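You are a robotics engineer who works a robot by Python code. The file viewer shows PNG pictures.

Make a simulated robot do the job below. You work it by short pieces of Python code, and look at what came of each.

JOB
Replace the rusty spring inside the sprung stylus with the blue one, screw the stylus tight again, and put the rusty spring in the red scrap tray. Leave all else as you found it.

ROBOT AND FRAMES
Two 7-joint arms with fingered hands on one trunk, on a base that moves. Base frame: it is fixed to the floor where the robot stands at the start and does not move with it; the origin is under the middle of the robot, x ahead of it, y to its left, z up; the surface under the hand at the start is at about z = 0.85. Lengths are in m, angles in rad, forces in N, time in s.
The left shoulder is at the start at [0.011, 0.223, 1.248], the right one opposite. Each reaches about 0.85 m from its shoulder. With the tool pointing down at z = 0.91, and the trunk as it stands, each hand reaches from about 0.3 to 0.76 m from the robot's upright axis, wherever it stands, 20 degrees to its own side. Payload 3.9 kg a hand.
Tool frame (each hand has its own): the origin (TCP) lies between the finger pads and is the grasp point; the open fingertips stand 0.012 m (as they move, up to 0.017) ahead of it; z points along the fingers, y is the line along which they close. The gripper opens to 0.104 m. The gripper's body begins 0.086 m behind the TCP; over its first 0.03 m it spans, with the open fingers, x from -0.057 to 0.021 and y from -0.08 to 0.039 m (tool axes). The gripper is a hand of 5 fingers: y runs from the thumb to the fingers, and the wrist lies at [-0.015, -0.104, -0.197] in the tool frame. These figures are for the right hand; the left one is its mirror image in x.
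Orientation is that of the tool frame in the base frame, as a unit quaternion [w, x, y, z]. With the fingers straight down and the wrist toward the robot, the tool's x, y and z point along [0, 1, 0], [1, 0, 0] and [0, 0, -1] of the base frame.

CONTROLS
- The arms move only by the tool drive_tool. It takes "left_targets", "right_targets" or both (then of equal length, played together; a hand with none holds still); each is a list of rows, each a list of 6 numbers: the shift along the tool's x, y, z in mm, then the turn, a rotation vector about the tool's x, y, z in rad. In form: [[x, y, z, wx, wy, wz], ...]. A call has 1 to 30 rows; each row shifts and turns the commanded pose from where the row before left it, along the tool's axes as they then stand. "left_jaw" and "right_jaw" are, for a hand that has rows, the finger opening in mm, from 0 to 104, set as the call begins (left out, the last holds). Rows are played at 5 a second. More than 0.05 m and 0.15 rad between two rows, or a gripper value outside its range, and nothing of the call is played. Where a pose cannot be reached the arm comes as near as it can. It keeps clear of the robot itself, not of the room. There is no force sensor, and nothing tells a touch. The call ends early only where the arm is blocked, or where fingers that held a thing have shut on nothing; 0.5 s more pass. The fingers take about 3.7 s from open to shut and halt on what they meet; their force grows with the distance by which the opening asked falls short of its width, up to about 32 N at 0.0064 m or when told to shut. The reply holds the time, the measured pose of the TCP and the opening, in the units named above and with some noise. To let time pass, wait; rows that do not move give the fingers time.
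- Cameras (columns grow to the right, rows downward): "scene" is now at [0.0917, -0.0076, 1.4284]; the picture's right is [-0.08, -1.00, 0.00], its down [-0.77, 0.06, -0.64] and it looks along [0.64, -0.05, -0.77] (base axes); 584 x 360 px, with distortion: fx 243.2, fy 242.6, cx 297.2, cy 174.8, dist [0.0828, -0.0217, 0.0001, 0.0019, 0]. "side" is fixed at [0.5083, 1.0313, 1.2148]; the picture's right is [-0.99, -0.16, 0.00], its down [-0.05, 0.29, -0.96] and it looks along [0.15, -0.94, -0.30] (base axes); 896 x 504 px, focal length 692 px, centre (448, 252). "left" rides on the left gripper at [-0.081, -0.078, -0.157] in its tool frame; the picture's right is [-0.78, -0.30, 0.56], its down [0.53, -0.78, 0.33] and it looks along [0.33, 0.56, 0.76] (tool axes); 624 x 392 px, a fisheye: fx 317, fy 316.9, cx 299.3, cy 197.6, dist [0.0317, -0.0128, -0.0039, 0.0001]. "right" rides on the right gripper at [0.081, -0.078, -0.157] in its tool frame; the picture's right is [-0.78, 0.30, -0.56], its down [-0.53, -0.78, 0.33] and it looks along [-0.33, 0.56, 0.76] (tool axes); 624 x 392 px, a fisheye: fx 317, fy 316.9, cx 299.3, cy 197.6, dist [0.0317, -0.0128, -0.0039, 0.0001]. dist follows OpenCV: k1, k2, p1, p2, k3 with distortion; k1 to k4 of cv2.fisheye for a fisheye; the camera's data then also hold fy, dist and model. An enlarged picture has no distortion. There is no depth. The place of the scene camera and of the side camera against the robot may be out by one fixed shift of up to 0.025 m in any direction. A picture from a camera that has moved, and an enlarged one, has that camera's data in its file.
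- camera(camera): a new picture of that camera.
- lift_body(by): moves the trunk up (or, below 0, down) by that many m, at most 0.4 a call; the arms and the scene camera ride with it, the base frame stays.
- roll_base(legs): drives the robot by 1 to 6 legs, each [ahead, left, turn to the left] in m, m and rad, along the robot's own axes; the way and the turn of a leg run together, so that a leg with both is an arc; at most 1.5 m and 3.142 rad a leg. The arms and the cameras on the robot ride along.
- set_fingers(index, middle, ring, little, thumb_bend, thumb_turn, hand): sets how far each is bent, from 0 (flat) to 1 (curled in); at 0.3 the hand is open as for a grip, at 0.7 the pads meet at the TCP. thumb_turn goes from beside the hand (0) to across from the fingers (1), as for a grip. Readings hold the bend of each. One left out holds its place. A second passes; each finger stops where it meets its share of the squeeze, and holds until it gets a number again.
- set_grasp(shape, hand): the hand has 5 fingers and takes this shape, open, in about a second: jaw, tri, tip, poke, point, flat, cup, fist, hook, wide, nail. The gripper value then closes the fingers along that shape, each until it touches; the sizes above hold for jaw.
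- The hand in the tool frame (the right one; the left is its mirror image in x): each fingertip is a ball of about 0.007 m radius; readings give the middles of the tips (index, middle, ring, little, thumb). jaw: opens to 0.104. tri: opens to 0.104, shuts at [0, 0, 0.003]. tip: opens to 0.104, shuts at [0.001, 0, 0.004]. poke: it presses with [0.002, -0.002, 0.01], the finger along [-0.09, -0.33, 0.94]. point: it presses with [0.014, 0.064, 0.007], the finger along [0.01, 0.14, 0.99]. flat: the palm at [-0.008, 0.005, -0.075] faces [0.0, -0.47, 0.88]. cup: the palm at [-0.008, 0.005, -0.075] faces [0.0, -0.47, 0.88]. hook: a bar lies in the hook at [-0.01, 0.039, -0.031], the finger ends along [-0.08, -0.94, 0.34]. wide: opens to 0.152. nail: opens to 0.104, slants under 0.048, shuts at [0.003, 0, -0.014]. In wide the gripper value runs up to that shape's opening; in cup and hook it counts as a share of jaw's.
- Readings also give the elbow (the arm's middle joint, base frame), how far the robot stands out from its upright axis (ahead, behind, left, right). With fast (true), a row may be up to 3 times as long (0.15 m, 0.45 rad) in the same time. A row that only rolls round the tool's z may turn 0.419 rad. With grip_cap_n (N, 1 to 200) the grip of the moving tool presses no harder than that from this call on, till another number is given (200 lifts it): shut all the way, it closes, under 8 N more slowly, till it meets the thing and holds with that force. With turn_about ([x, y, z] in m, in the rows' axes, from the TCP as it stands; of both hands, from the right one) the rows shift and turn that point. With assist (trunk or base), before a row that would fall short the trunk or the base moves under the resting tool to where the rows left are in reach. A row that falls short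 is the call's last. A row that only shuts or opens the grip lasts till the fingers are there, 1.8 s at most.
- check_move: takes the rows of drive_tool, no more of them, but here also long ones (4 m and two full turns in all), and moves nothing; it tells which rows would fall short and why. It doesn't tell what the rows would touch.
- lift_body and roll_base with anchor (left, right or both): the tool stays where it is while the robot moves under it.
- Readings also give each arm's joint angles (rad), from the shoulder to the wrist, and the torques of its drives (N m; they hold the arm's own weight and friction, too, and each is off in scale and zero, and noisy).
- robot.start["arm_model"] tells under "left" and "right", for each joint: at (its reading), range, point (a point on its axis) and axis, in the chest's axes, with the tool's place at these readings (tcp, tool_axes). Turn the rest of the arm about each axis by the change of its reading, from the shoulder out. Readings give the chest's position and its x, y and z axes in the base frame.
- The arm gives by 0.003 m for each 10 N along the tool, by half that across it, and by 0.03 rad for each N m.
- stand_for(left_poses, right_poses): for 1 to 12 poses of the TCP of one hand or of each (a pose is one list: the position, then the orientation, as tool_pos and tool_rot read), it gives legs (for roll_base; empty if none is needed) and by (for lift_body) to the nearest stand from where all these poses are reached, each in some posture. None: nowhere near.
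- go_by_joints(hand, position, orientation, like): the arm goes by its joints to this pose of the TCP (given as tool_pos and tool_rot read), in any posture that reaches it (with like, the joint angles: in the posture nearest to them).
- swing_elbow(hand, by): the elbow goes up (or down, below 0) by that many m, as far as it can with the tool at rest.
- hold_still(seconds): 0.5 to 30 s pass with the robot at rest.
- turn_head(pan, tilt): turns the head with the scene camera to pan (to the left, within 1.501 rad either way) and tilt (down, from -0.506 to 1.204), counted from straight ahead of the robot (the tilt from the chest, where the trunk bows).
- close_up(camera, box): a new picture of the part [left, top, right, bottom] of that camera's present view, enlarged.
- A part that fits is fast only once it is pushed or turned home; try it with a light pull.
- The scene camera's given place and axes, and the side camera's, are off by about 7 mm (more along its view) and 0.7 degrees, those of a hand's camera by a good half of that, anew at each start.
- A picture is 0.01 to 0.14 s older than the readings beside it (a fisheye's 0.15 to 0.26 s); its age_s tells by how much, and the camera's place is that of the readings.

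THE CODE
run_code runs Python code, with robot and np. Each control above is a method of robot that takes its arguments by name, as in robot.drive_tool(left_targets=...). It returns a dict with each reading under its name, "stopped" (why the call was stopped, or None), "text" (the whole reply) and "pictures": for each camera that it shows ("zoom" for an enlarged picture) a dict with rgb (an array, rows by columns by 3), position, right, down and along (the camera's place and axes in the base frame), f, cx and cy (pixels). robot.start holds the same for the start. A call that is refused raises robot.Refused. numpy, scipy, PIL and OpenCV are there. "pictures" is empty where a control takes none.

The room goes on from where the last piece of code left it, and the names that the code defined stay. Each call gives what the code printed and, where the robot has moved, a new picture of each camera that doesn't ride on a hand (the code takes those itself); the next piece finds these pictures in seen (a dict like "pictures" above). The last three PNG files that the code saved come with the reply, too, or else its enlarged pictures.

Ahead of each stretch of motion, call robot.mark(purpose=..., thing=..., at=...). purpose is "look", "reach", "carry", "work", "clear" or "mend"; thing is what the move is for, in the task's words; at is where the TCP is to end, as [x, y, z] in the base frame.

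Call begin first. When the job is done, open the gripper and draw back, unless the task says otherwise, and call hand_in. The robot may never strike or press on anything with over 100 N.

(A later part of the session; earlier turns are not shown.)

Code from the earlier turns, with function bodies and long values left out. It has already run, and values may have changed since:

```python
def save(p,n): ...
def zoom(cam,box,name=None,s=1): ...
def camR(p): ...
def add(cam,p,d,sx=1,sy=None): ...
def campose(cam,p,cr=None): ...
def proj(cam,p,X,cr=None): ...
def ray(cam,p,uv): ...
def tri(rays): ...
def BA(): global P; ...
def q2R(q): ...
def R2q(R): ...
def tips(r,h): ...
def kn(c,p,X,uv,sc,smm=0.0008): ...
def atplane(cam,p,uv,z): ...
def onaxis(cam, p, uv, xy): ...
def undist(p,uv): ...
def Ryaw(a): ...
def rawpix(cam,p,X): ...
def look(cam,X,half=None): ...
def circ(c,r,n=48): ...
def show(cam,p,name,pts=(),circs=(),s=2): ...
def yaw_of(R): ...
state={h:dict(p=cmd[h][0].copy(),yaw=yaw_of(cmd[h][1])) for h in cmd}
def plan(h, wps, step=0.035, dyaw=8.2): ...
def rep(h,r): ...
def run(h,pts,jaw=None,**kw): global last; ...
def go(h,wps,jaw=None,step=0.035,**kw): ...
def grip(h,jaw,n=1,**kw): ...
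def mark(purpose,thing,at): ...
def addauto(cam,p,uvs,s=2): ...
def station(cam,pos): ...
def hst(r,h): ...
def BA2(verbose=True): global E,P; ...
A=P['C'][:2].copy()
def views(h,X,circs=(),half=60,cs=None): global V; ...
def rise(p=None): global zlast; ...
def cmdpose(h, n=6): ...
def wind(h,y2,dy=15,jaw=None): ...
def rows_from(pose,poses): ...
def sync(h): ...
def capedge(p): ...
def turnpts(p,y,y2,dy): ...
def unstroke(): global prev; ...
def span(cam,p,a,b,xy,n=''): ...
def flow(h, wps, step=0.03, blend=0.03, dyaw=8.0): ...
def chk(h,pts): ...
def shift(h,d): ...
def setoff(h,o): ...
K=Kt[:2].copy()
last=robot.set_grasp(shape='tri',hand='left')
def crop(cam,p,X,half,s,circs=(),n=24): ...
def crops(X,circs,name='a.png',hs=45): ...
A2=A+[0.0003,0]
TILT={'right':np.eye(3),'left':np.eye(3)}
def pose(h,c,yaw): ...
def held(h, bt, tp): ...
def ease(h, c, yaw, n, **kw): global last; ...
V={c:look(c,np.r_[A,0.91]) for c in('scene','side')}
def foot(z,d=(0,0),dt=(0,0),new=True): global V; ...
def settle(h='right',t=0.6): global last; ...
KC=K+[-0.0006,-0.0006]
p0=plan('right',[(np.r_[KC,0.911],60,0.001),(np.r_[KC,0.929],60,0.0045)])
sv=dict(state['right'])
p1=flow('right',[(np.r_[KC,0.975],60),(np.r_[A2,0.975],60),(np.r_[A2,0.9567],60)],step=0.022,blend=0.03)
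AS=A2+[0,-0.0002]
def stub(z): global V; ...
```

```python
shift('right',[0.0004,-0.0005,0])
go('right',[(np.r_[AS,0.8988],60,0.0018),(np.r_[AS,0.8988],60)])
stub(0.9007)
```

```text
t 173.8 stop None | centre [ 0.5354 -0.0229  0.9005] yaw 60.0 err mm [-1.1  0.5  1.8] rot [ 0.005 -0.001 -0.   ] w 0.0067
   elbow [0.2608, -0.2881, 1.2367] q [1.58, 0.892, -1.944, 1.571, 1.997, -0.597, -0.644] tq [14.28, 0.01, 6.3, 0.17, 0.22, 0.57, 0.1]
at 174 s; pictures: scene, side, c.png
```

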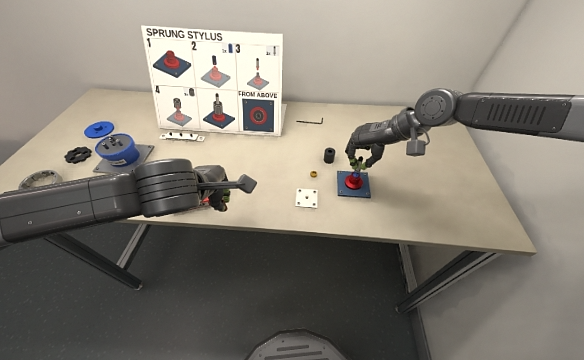

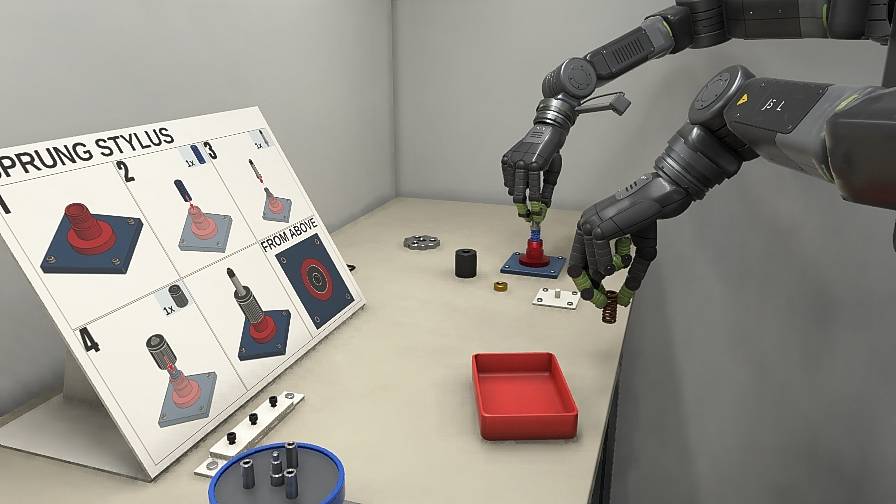

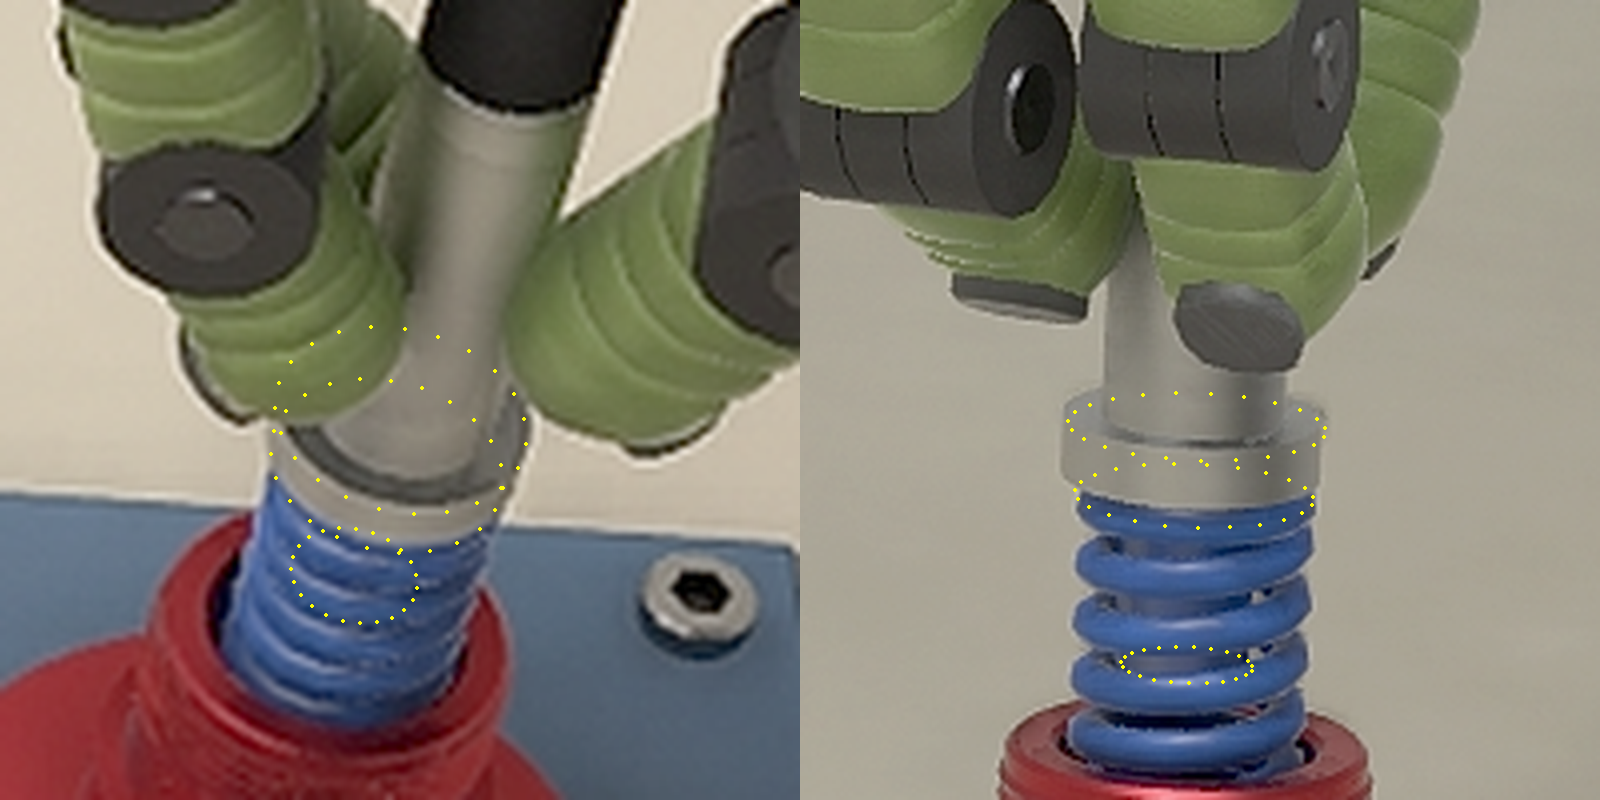

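```python
mark('clear','plunger of the sprung stylus',np.r_[A,1.0])
grip('right',40)
TILT['right']=np.eye(3); setoff('right',[0,0,0])
p=state['right']['p']; KC=np.array([0.6388,0.0295])
mark('reach','cap of the sprung stylus',np.r_[KC,0.877])
run('right',chk('right',flow('right',[(np.r_[p[:2],1.0],60),(np.r_[KC,1.0],65),(np.r_[KC,0.905],65)],step=0.028,blend=0.025)),jaw=50)
views('right',np.r_[KC,0.89],[(np.r_[KC,0.8888],0.0165),(np.r_[A2,0.9641],0.0035)]); print(last['right_fingertips'])
```

```text
t 175.8 stop None | centre [ 0.5341 -0.0233  0.8995] yaw 60.0 err mm [-2.2  0.2  0.7] rot [ 0.002  0.001 -0.   ] w 0.0393
   elbow [0.2627, -0.2908, 1.2441] q [1.578, 0.892, -1.946, 1.571, 1.997, -0.597, -0.644] tq [14.68, 0.87, 6.57, 0.12, 0.34, 0.59, 0.06]
   tips [[0.0091, 0.0269, 0.0036], [-0.0089, 0.0275, 0.0036], [-0.0254, -0.0069, -0.0555], [-0.0364, -0.0084, -0.0622], [0.0003, -0.0281, 0.0026]] [0.55, 0.55, 0.95, 0.97, 0.54, 1.0]
t 178.6 stop None | centre [0.6387 0.0293 0.9077] yaw 65.0 err mm [-0.1 -0.2  2.7] rot [0.009 0.004 0.001] w 0.0477
   elbow [0.3347, -0.1793, 1.198] q [1.422, 0.478, -1.787, 0.915, 2.203, -0.817, -0.993] tq [18.51, 0.71, 5.28, -0.26, 0.45, 0.49, 0.02]
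[[0.0087, 0.0322, 0.0034], [-0.0088, 0.0321, 0.0045], [-0.0254, -0.0069, -0.0555], [-0.0359, -0.009, -0.0616], [-0.0003, -0.0334, 0.0034]]
at 179 s; pictures: scene, side, a.png, b.png, c.png
```

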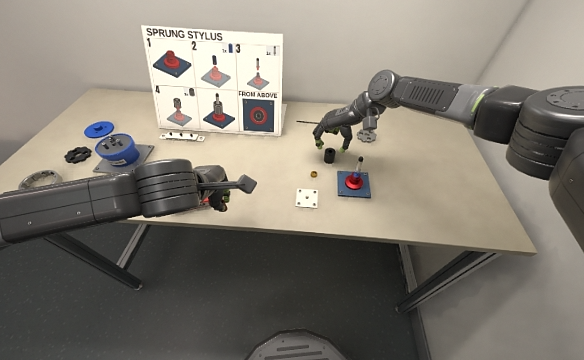

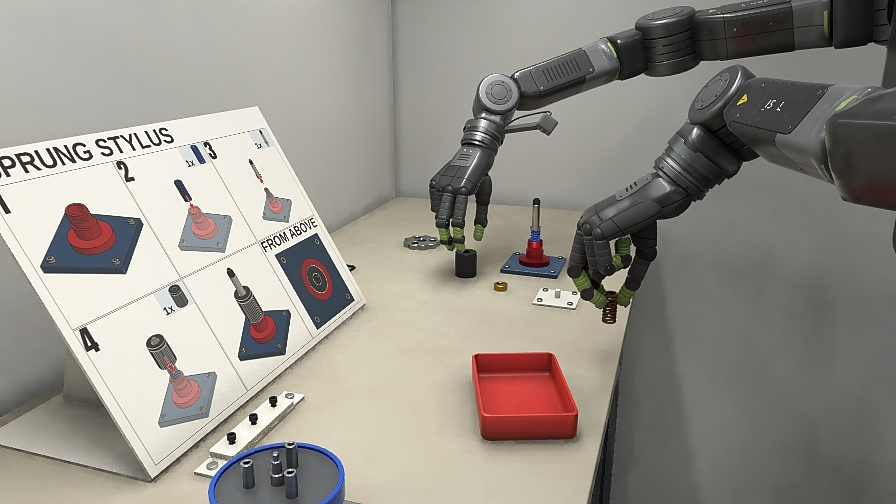

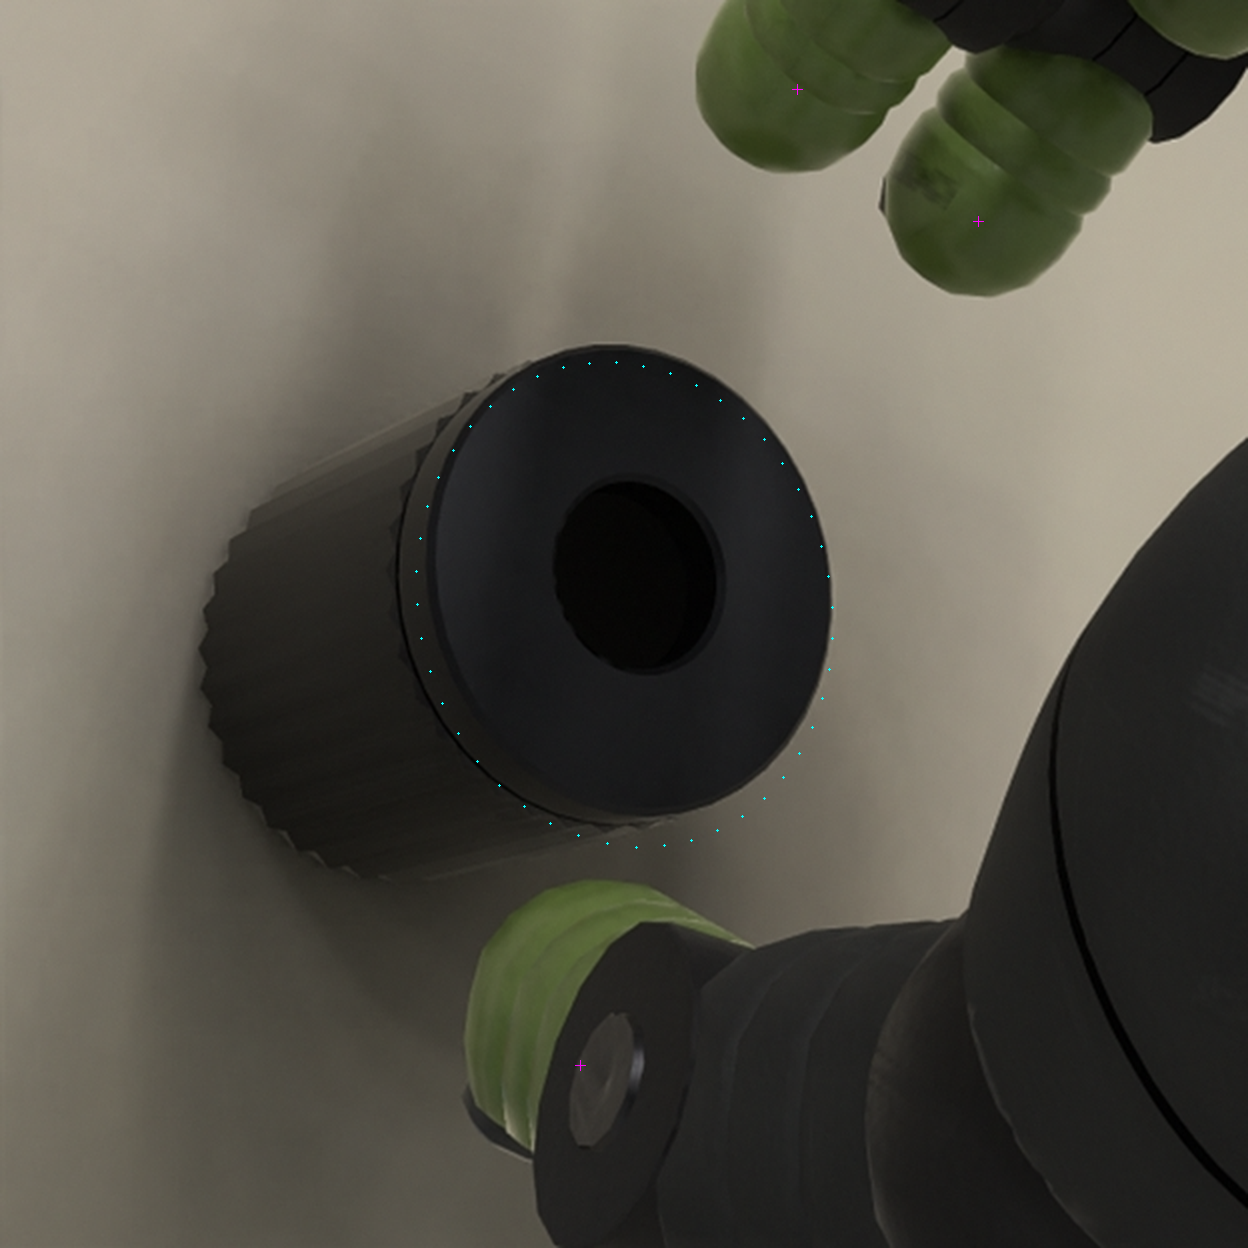

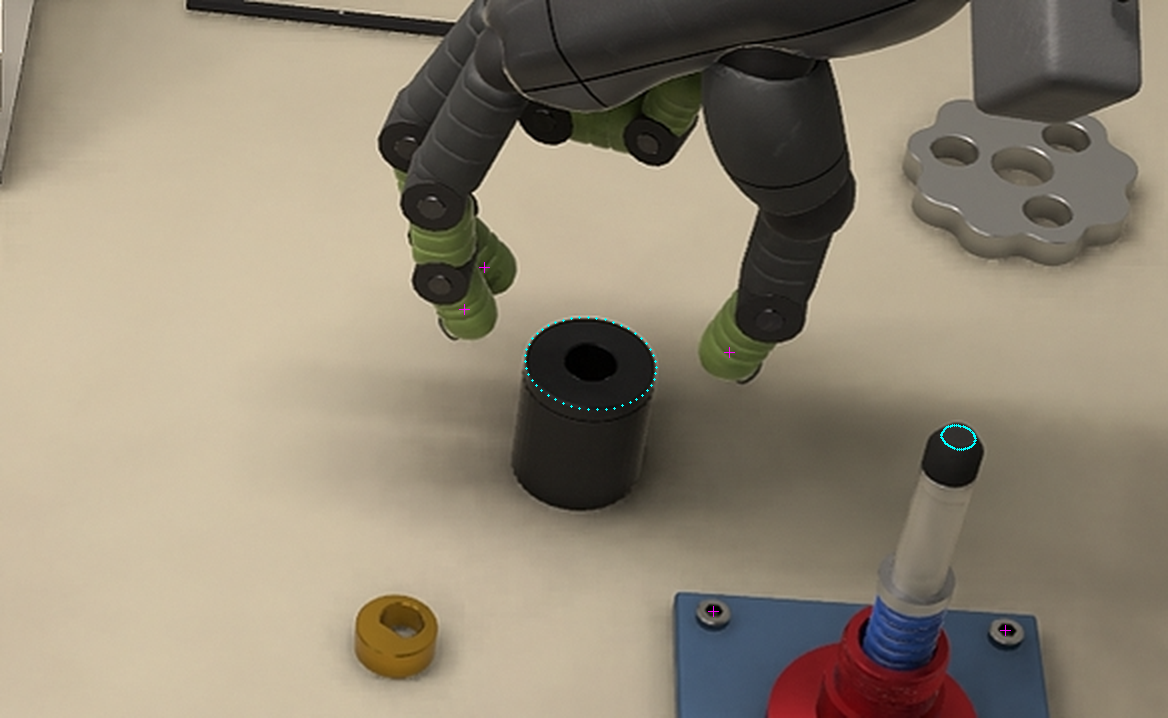

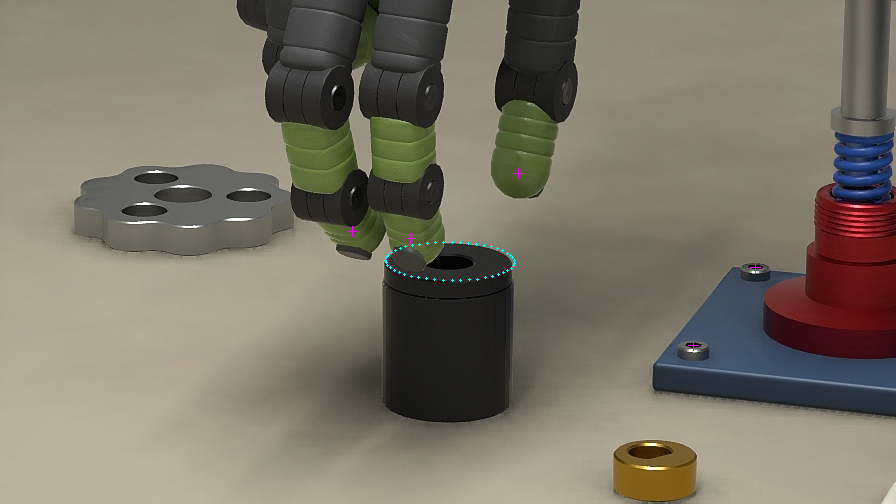

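```python
shift('right',[-0.001,-0.0005,0.003])
go('right',[(np.r_[KC,0.876],65,0.008)])
grip('right',0,grip_cap_n=12)
mark('carry','cap of the sprung stylus',np.r_[A2,0.917])
assert last['right_width']>0.02
run('right',chk('right',flow('right',[(np.r_[KC,1.012],75),(np.r_[A2,1.012],102),(np.r_[A2,0.996],105)],step=0.022,blend=0.03)))
views('right',np.r_[A,0.975],[(np.r_[A2,0.9713],0.017),(np.r_[A2,1.0088],0.0165),(np.r_[A2,0.9641],0.0035)]); print(last['right_fingertips'])
```

```text
t 180.1 stop None | centre [0.6379 0.0296 0.8758] yaw 65.0 err mm [-0.9  0.1 -0.2] rot [0.009 0.004 0.001] w 0.0477
   elbow [0.3398, -0.1694, 1.1741] q [1.349, 0.442, -1.756, 0.841, 2.199, -0.803, -1.051] tq [18.34, 0.62, 5.04, -0.28, 0.57, 0.27, 0.02]
t 182.1 stop None | centre [0.6379 0.0298 0.8762] yaw 65.0 err mm [-0.9  0.3  0.2] rot [0.009 0.002 0.001] w 0.0254
   elbow [0.3338, -0.1699, 1.1781] q [1.351, 0.442, -1.756, 0.843, 2.199, -0.803, -1.051] tq [18.48, 0.97, 5.0, -0.07, 0.48, 0.31, 0.02]
   tips [[0.0086, 0.0174, 0.0035], [-0.0089, 0.0197, 0.0045], [-0.0232, -0.0068, -0.0604], [-0.0369, -0.0084, -0.0664], [0.0004, -0.0238, 0.003]] [0.62, 0.6, 0.99, 1.0, 0.59, 1.0]
t 185.4 stop None | centre [ 0.5351 -0.0225  0.9951] yaw 105.3 err mm [-1.3  0.8 -0.9] rot [0.006 0.001 0.005] w 0.0254
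   elbow [0.3023, -0.2427, 1.2361] q [1.538, 0.71, -1.695, 1.203, 2.255, -1.312, -1.48] tq [16.99, 0.44, 6.16, -0.03, 0.76, -0.06, 0.12]
[[0.0086, 0.0174, 0.0035], [-0.0081, 0.0197, 0.0034], [-0.0241, -0.0053, -0.0656], [-0.0363, -0.0049, -0.071], [-0.0001, -0.0225, 0.0032]]
at 185 s; pictures: scene, side, a.png, b.png, c.png
```

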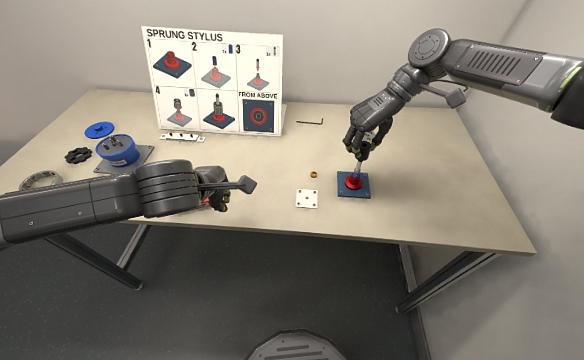

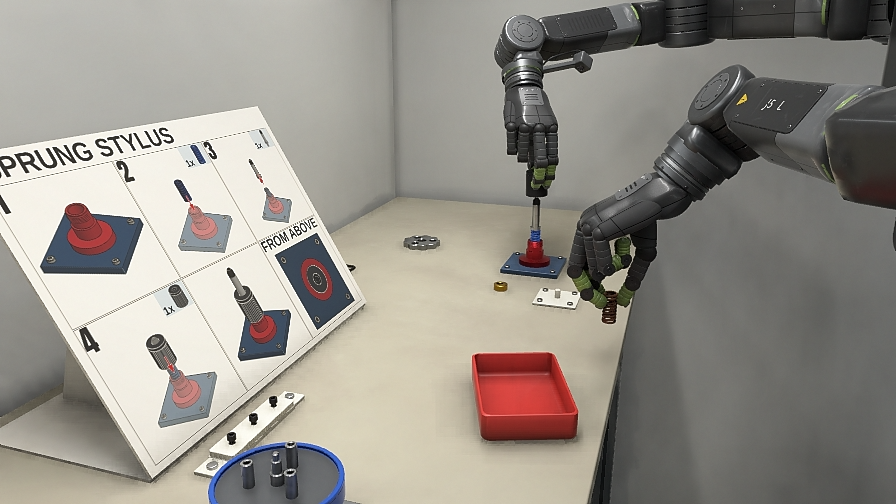

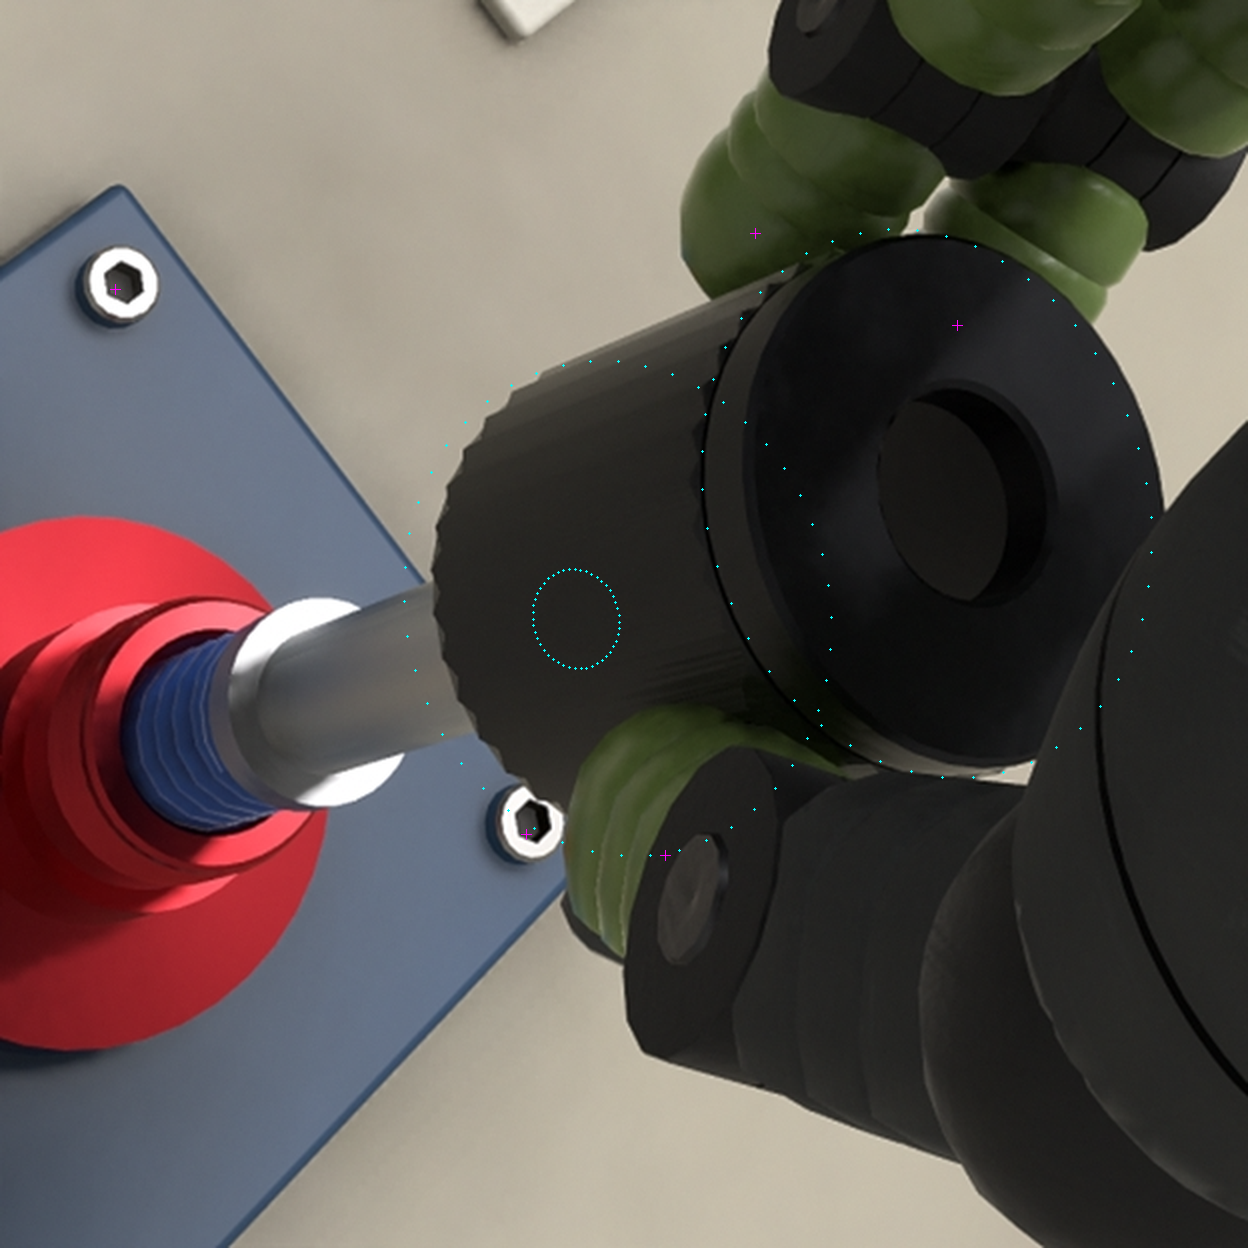

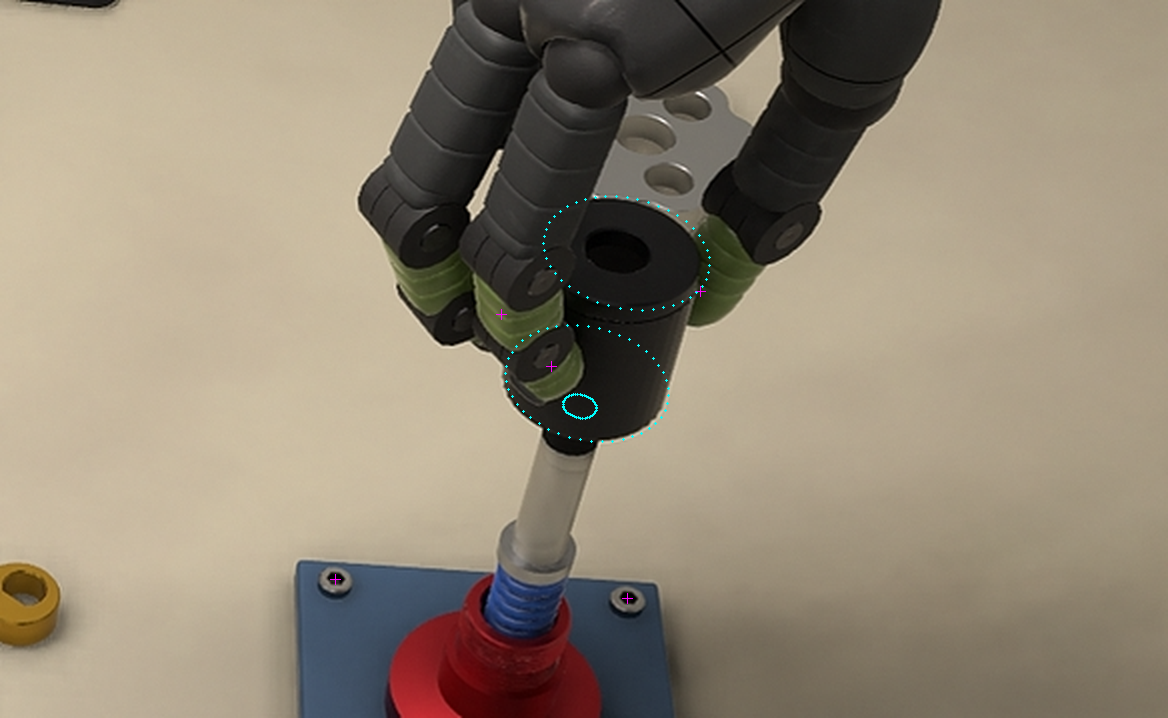

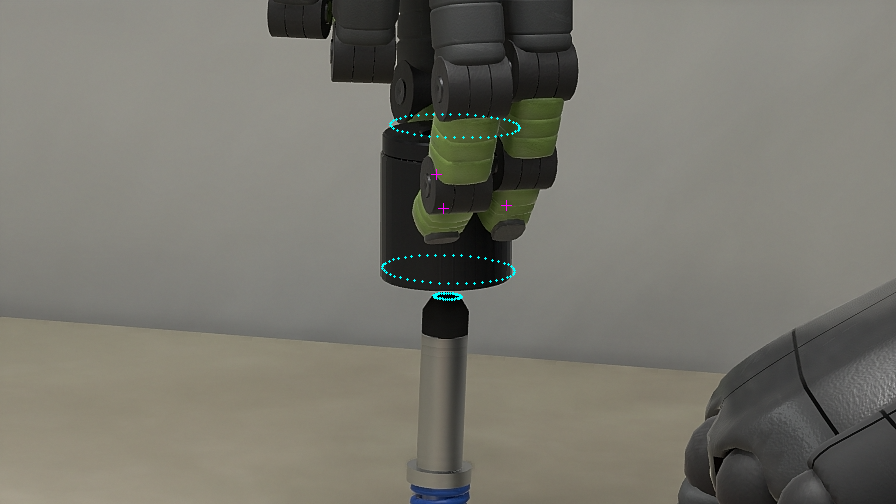

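```python
def capfit(z,d=(0,0),dt=(0,0),new=True,name='b.png'):
    global V
    if new: V={c:look(c,np.r_[A,z+0.01]) for c in('scene','side')}
    bt=np.r_[A2+np.array(d)/1000,z]; tp=np.r_[A2+np.array(dt)/1000,z+0.0372]
    crops(np.r_[A,z+0.014],[(bt,0.0169),(tp,0.0163),(tp,0.0068),(np.r_[A2,0.8966],0.0118)],name,hs=55); return bt,tp
bt,tp=capfit(0.9702,(0.6,0.0),(2.0,1.1))
```

```text
at 185 s; pictures: b.png
```

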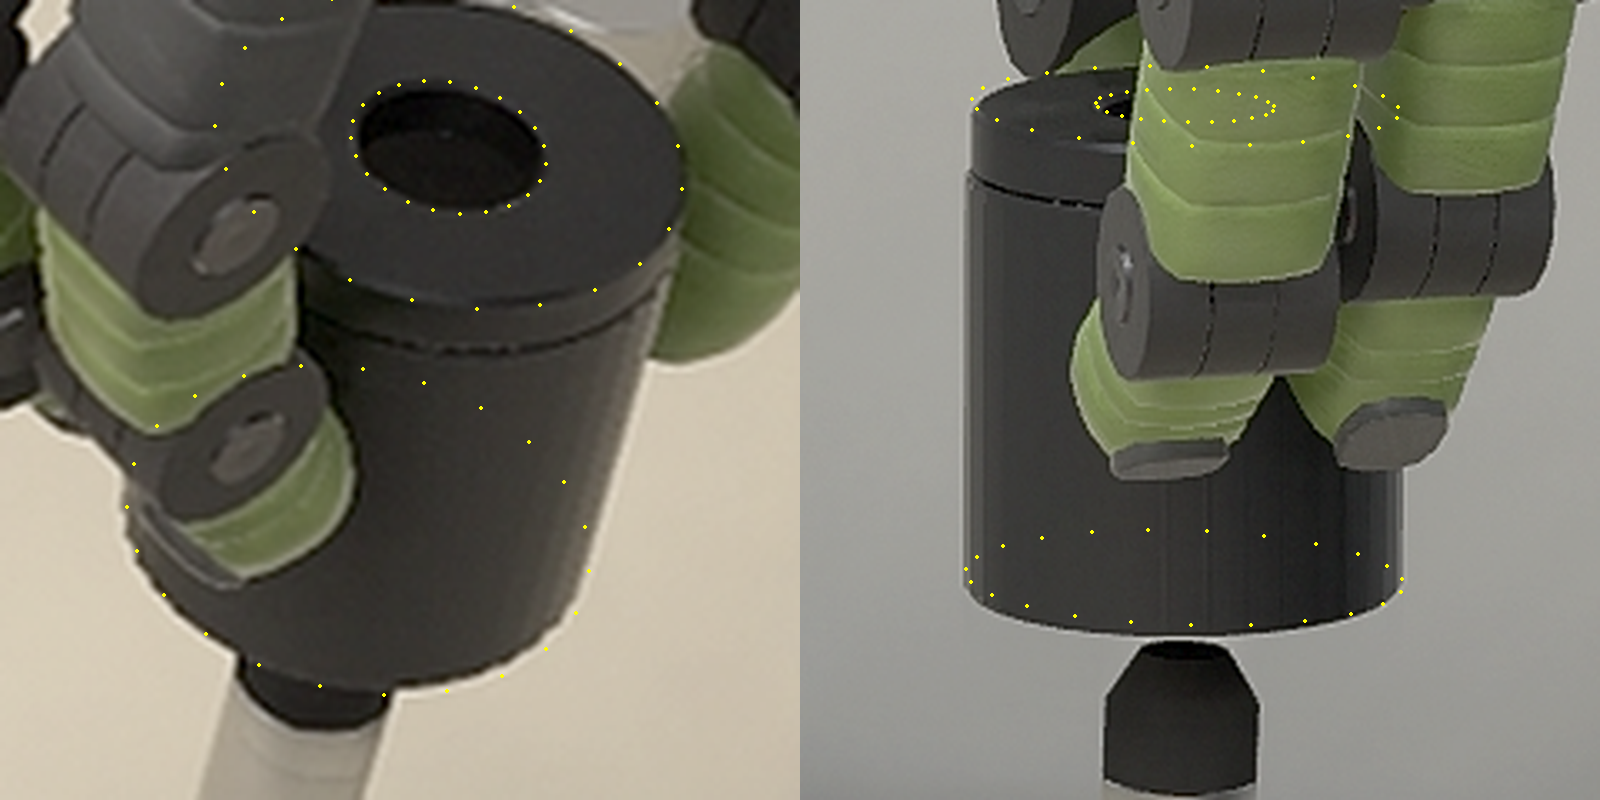

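```python
held('right',bt+[0,0.0001,-0.0004],tp+[0,-0.0001,-0.0004])
ease('right',np.r_[A2,0.936],105,5)
go('right',[(np.r_[A2,0.922],105,0.003),(np.r_[A2,0.905],105,0.005),(np.r_[A2,0.900],105,0.002),(np.r_[A2,0.900],105)])
capfit(0.900)
show('right',look('right',np.r_[A,0.925],60),'a.png');
```

```text
off [-0.0006 -0.0001  0.0262] tilt deg [-0.7801 -2.4392 -0.    ]
t 186.8 stop None | centre [ 0.5369 -0.0222  0.9348] yaw 105.2 err mm [ 0.6  0.9 -1.2] rot [0.005 0.003 0.003] w 0.0246
   elbow [0.2976, -0.2466, 1.2178] q [1.463, 0.726, -1.676, 1.215, 2.232, -1.239, -1.538] tq [16.42, 1.58, 6.31, 0.73, 0.78, 0.07, 0.1]
t 189.6 stop None | centre [ 0.5344 -0.0234  0.8979] yaw 105.2 err mm [-1.9 -0.2 -2. ] rot [0.003 0.003 0.003] w 0.0237
   elbow [0.2986, -0.2396, 1.2] q [1.41, 0.707, -1.705, 1.176, 2.241, -1.19, -1.597] tq [16.95, 2.13, 6.07, 0.77, 0.71, 0.01, 0.07]
at 190 s; pictures: scene, side, b.png, a.png
```

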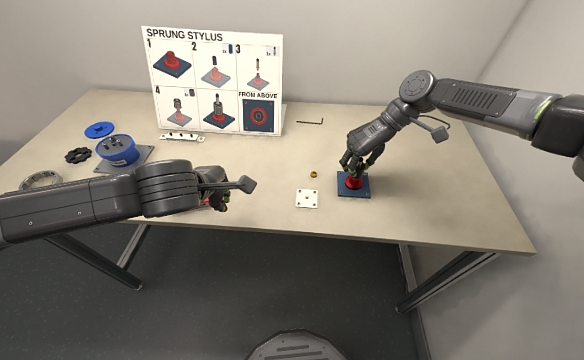

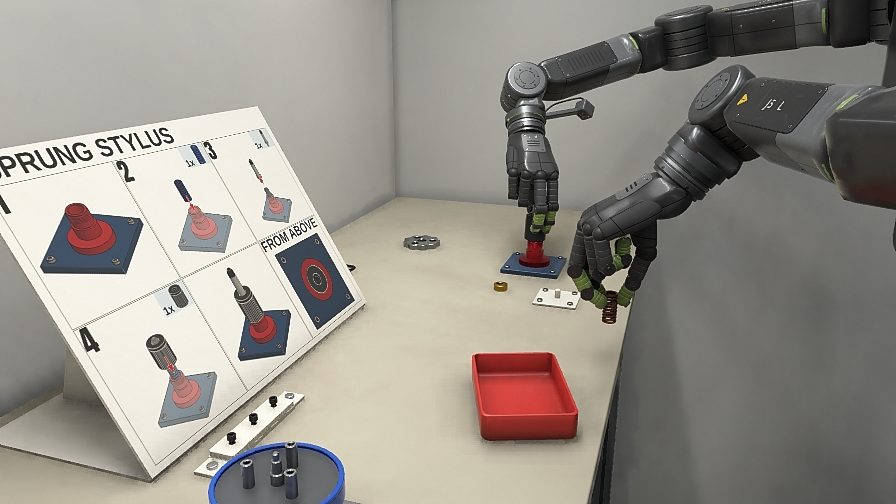

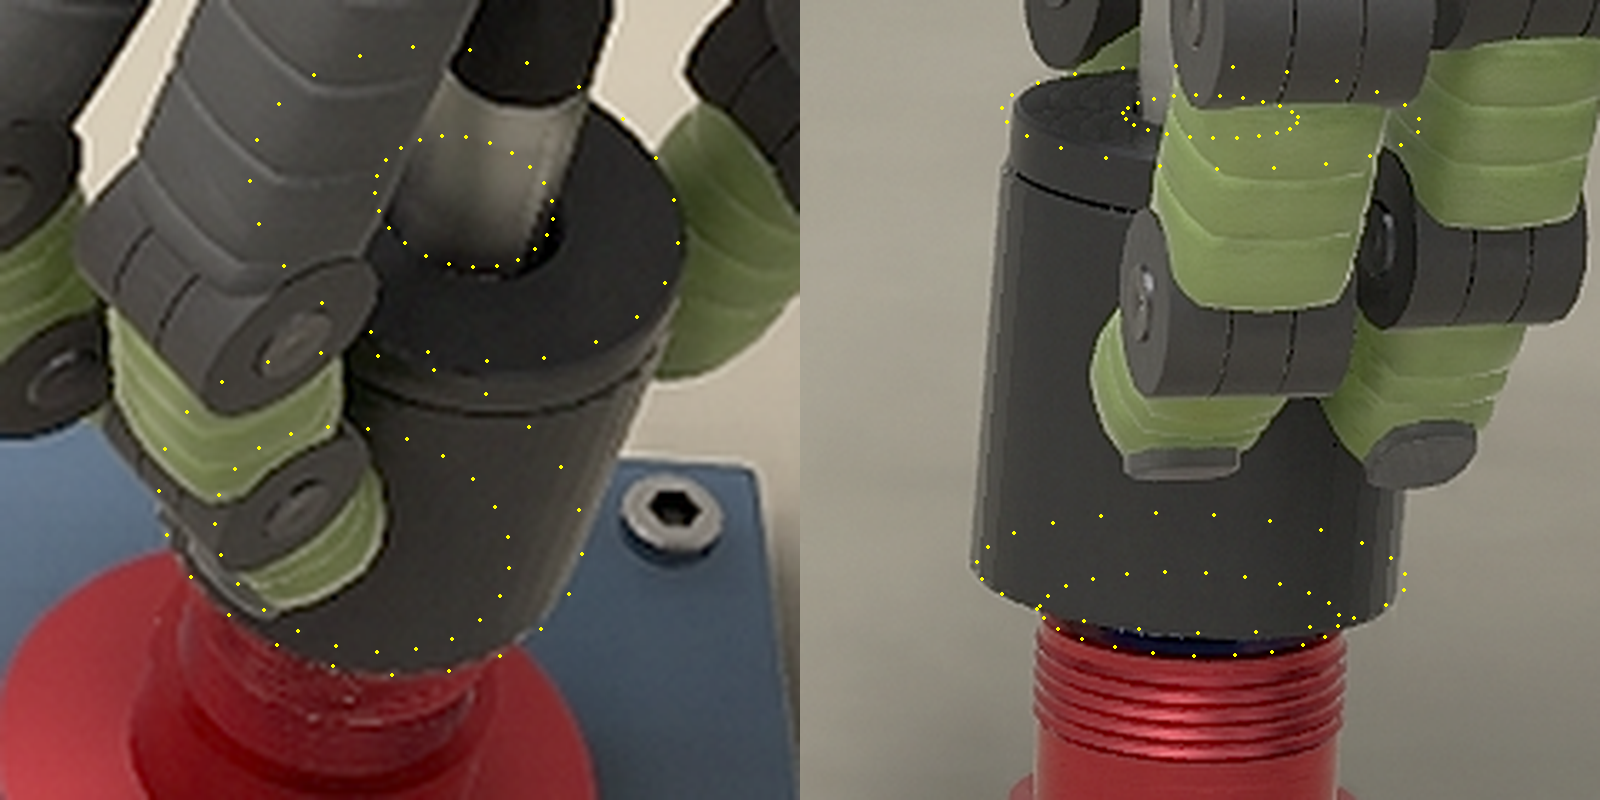

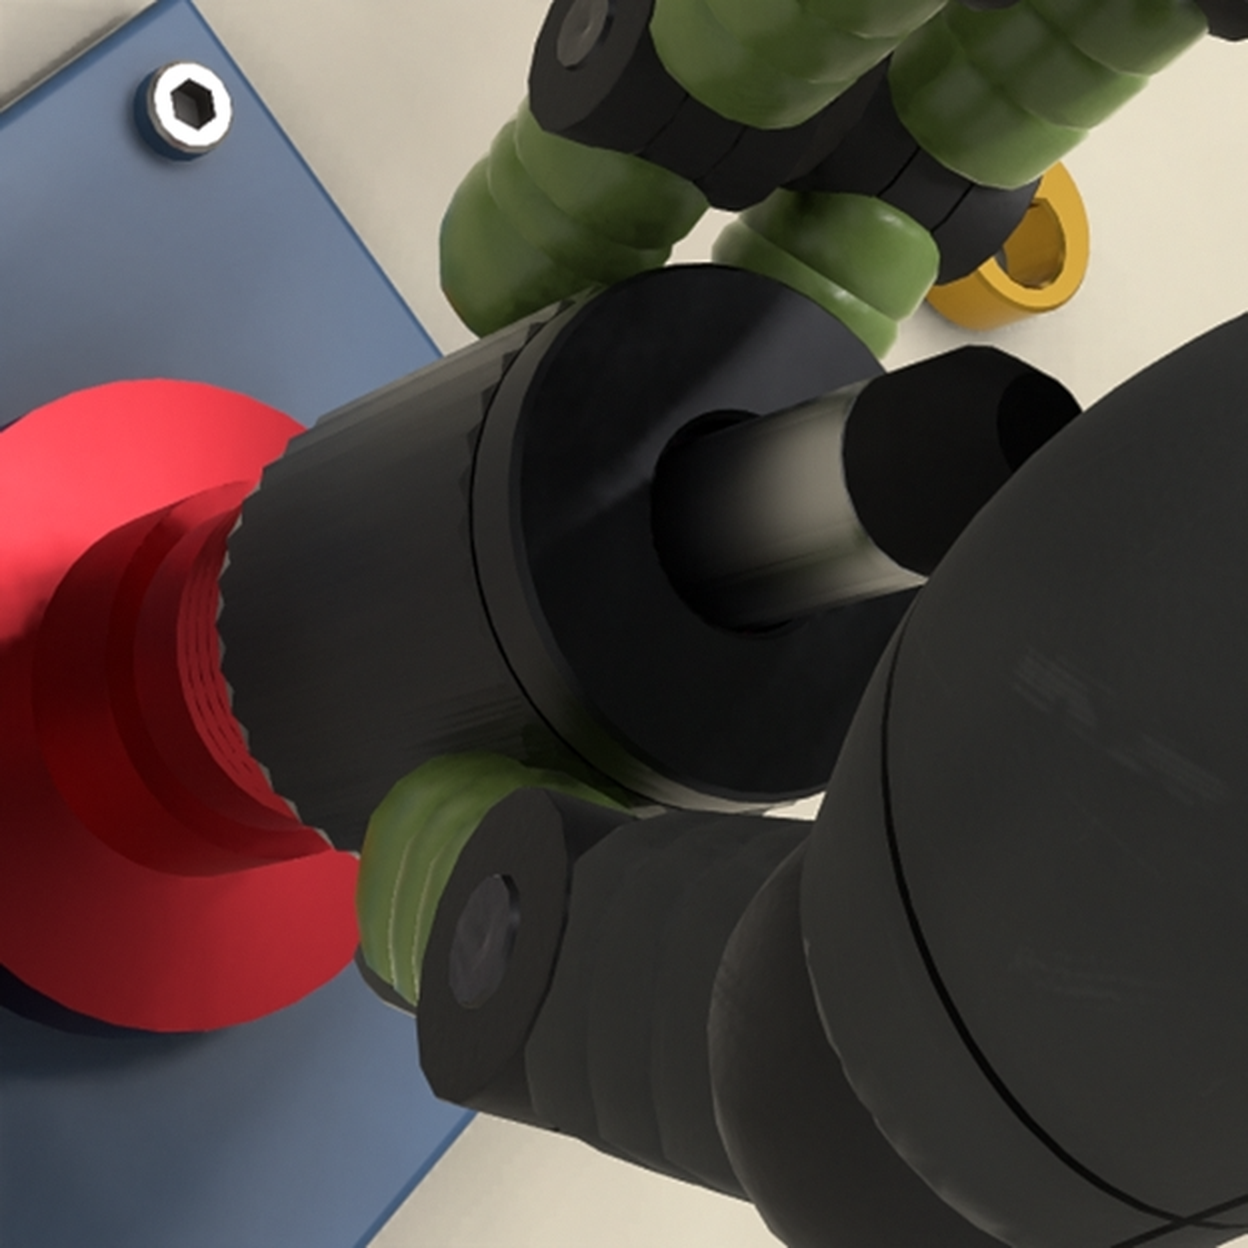

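```python
held('right',np.r_[A2+[0.0005,0.0005],0.8997],np.r_[A2+[-0.0007,-0.0003],0.9369])
ease('right',np.r_[A2,0.8982],105,3); settle(t=0.5)
capfit(0.8982);
```

```text
off [-0.0012  0.0003  0.0265] tilt deg [-0.0688 -0.3365 -0.0008]
t 190.4 stop None | centre [ 0.5359 -0.0221  0.8969] yaw 105.2 err mm [-0.7  1.  -1.3] rot [ 0.009 -0.007  0.003] w 0.0237
   elbow [0.2996, -0.2391, 1.2018] q [1.415, 0.686, -1.712, 1.148, 2.238, -1.215, -1.583] tq [17.39, 1.32, 5.91, 0.05, 0.69, -0.15, 0.1]
t 190.9 stop None | centre [ 0.536  -0.0222  0.897 ] yaw 105.2 err mm [-0.6  0.9 -1.2] rot [ 0.009 -0.007  0.003] w 0.0243
   elbow [0.2996, -0.2391, 1.2018] q [1.415, 0.686, -1.712, 1.148, 2.238, -1.215, -1.581] tq [17.15, 1.42, 5.9, 0.49, 0.77, -0.06, 0.05]
at 191 s; pictures: scene, side, b.png
```

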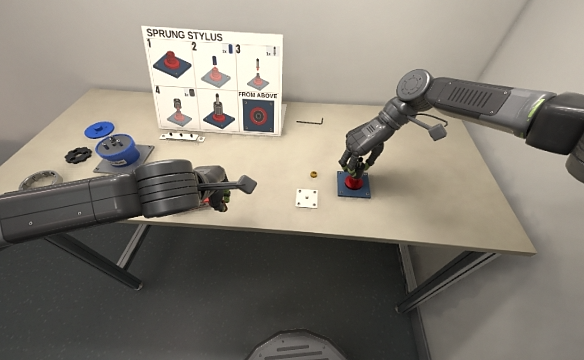

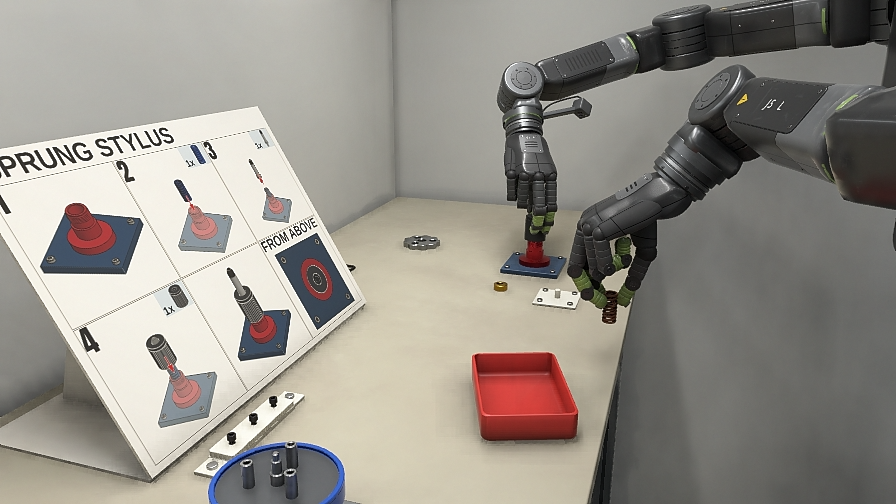

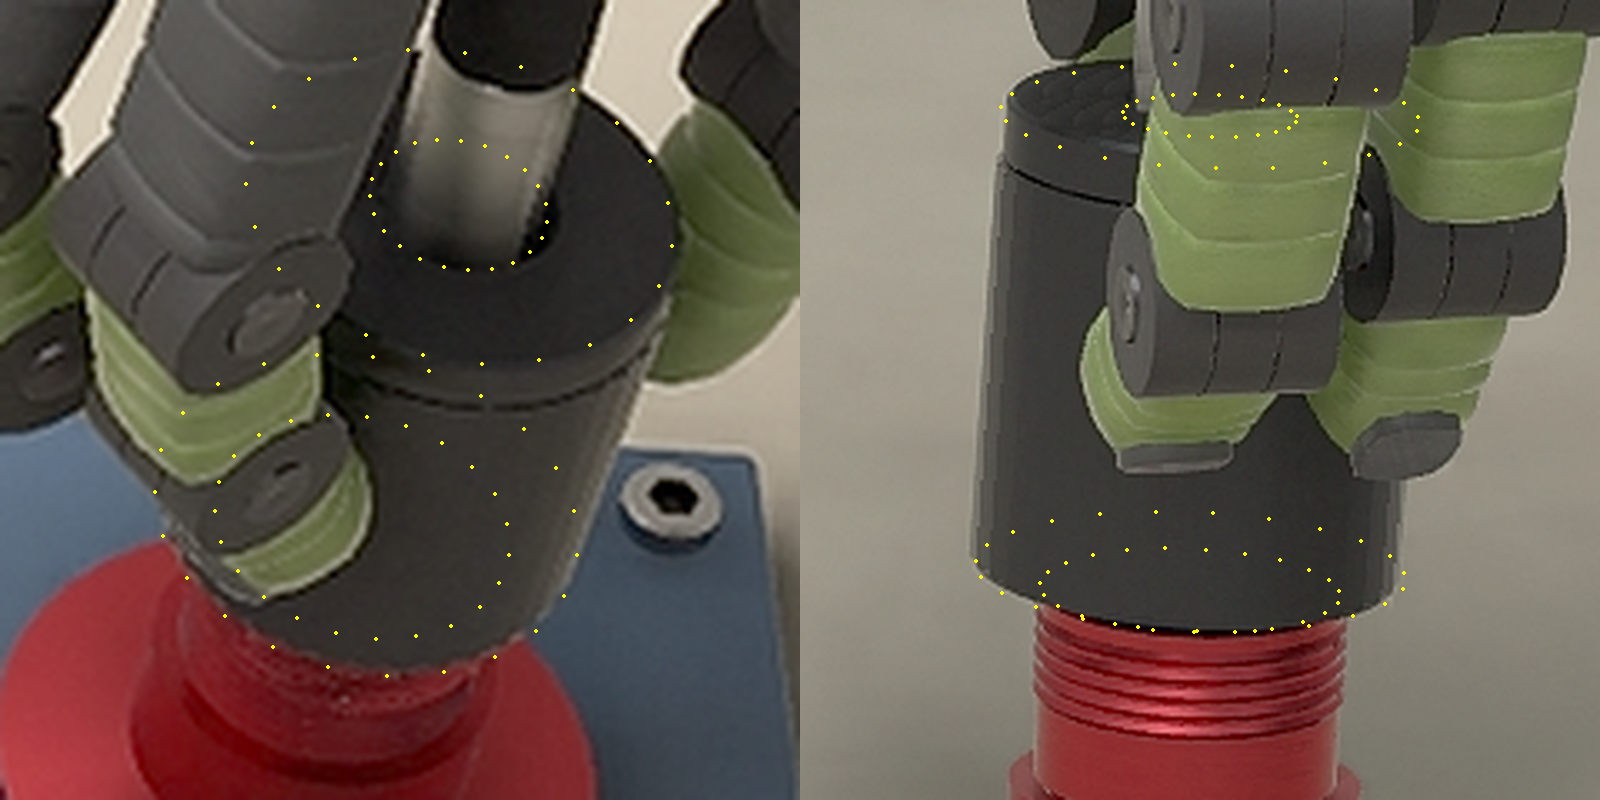

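```python
shift('right',[0.0003,0,0.0003])
run('right',[(np.r_[A2,z],105) for z in (0.8978,0.8968,0.8957,0.8946,0.8935,0.8925,0.8915,0.8915)])
capfit(0.8925); print('rise',rise())
```

```text
t 192.6 stop None | centre [ 0.5351 -0.0223  0.8908] yaw 105.2 err mm [-1.5  0.8 -0.7] rot [ 0.009 -0.005  0.003] w 0.0248
   elbow [0.3014, -0.2339, 1.1974] q [1.401, 0.679, -1.71, 1.136, 2.234, -1.213, -1.59] tq [15.46, 1.22, 5.36, 0.07, 0.5, -0.03, -0.03]
rise -4.36
at 193 s; pictures: scene, side, b.png
```

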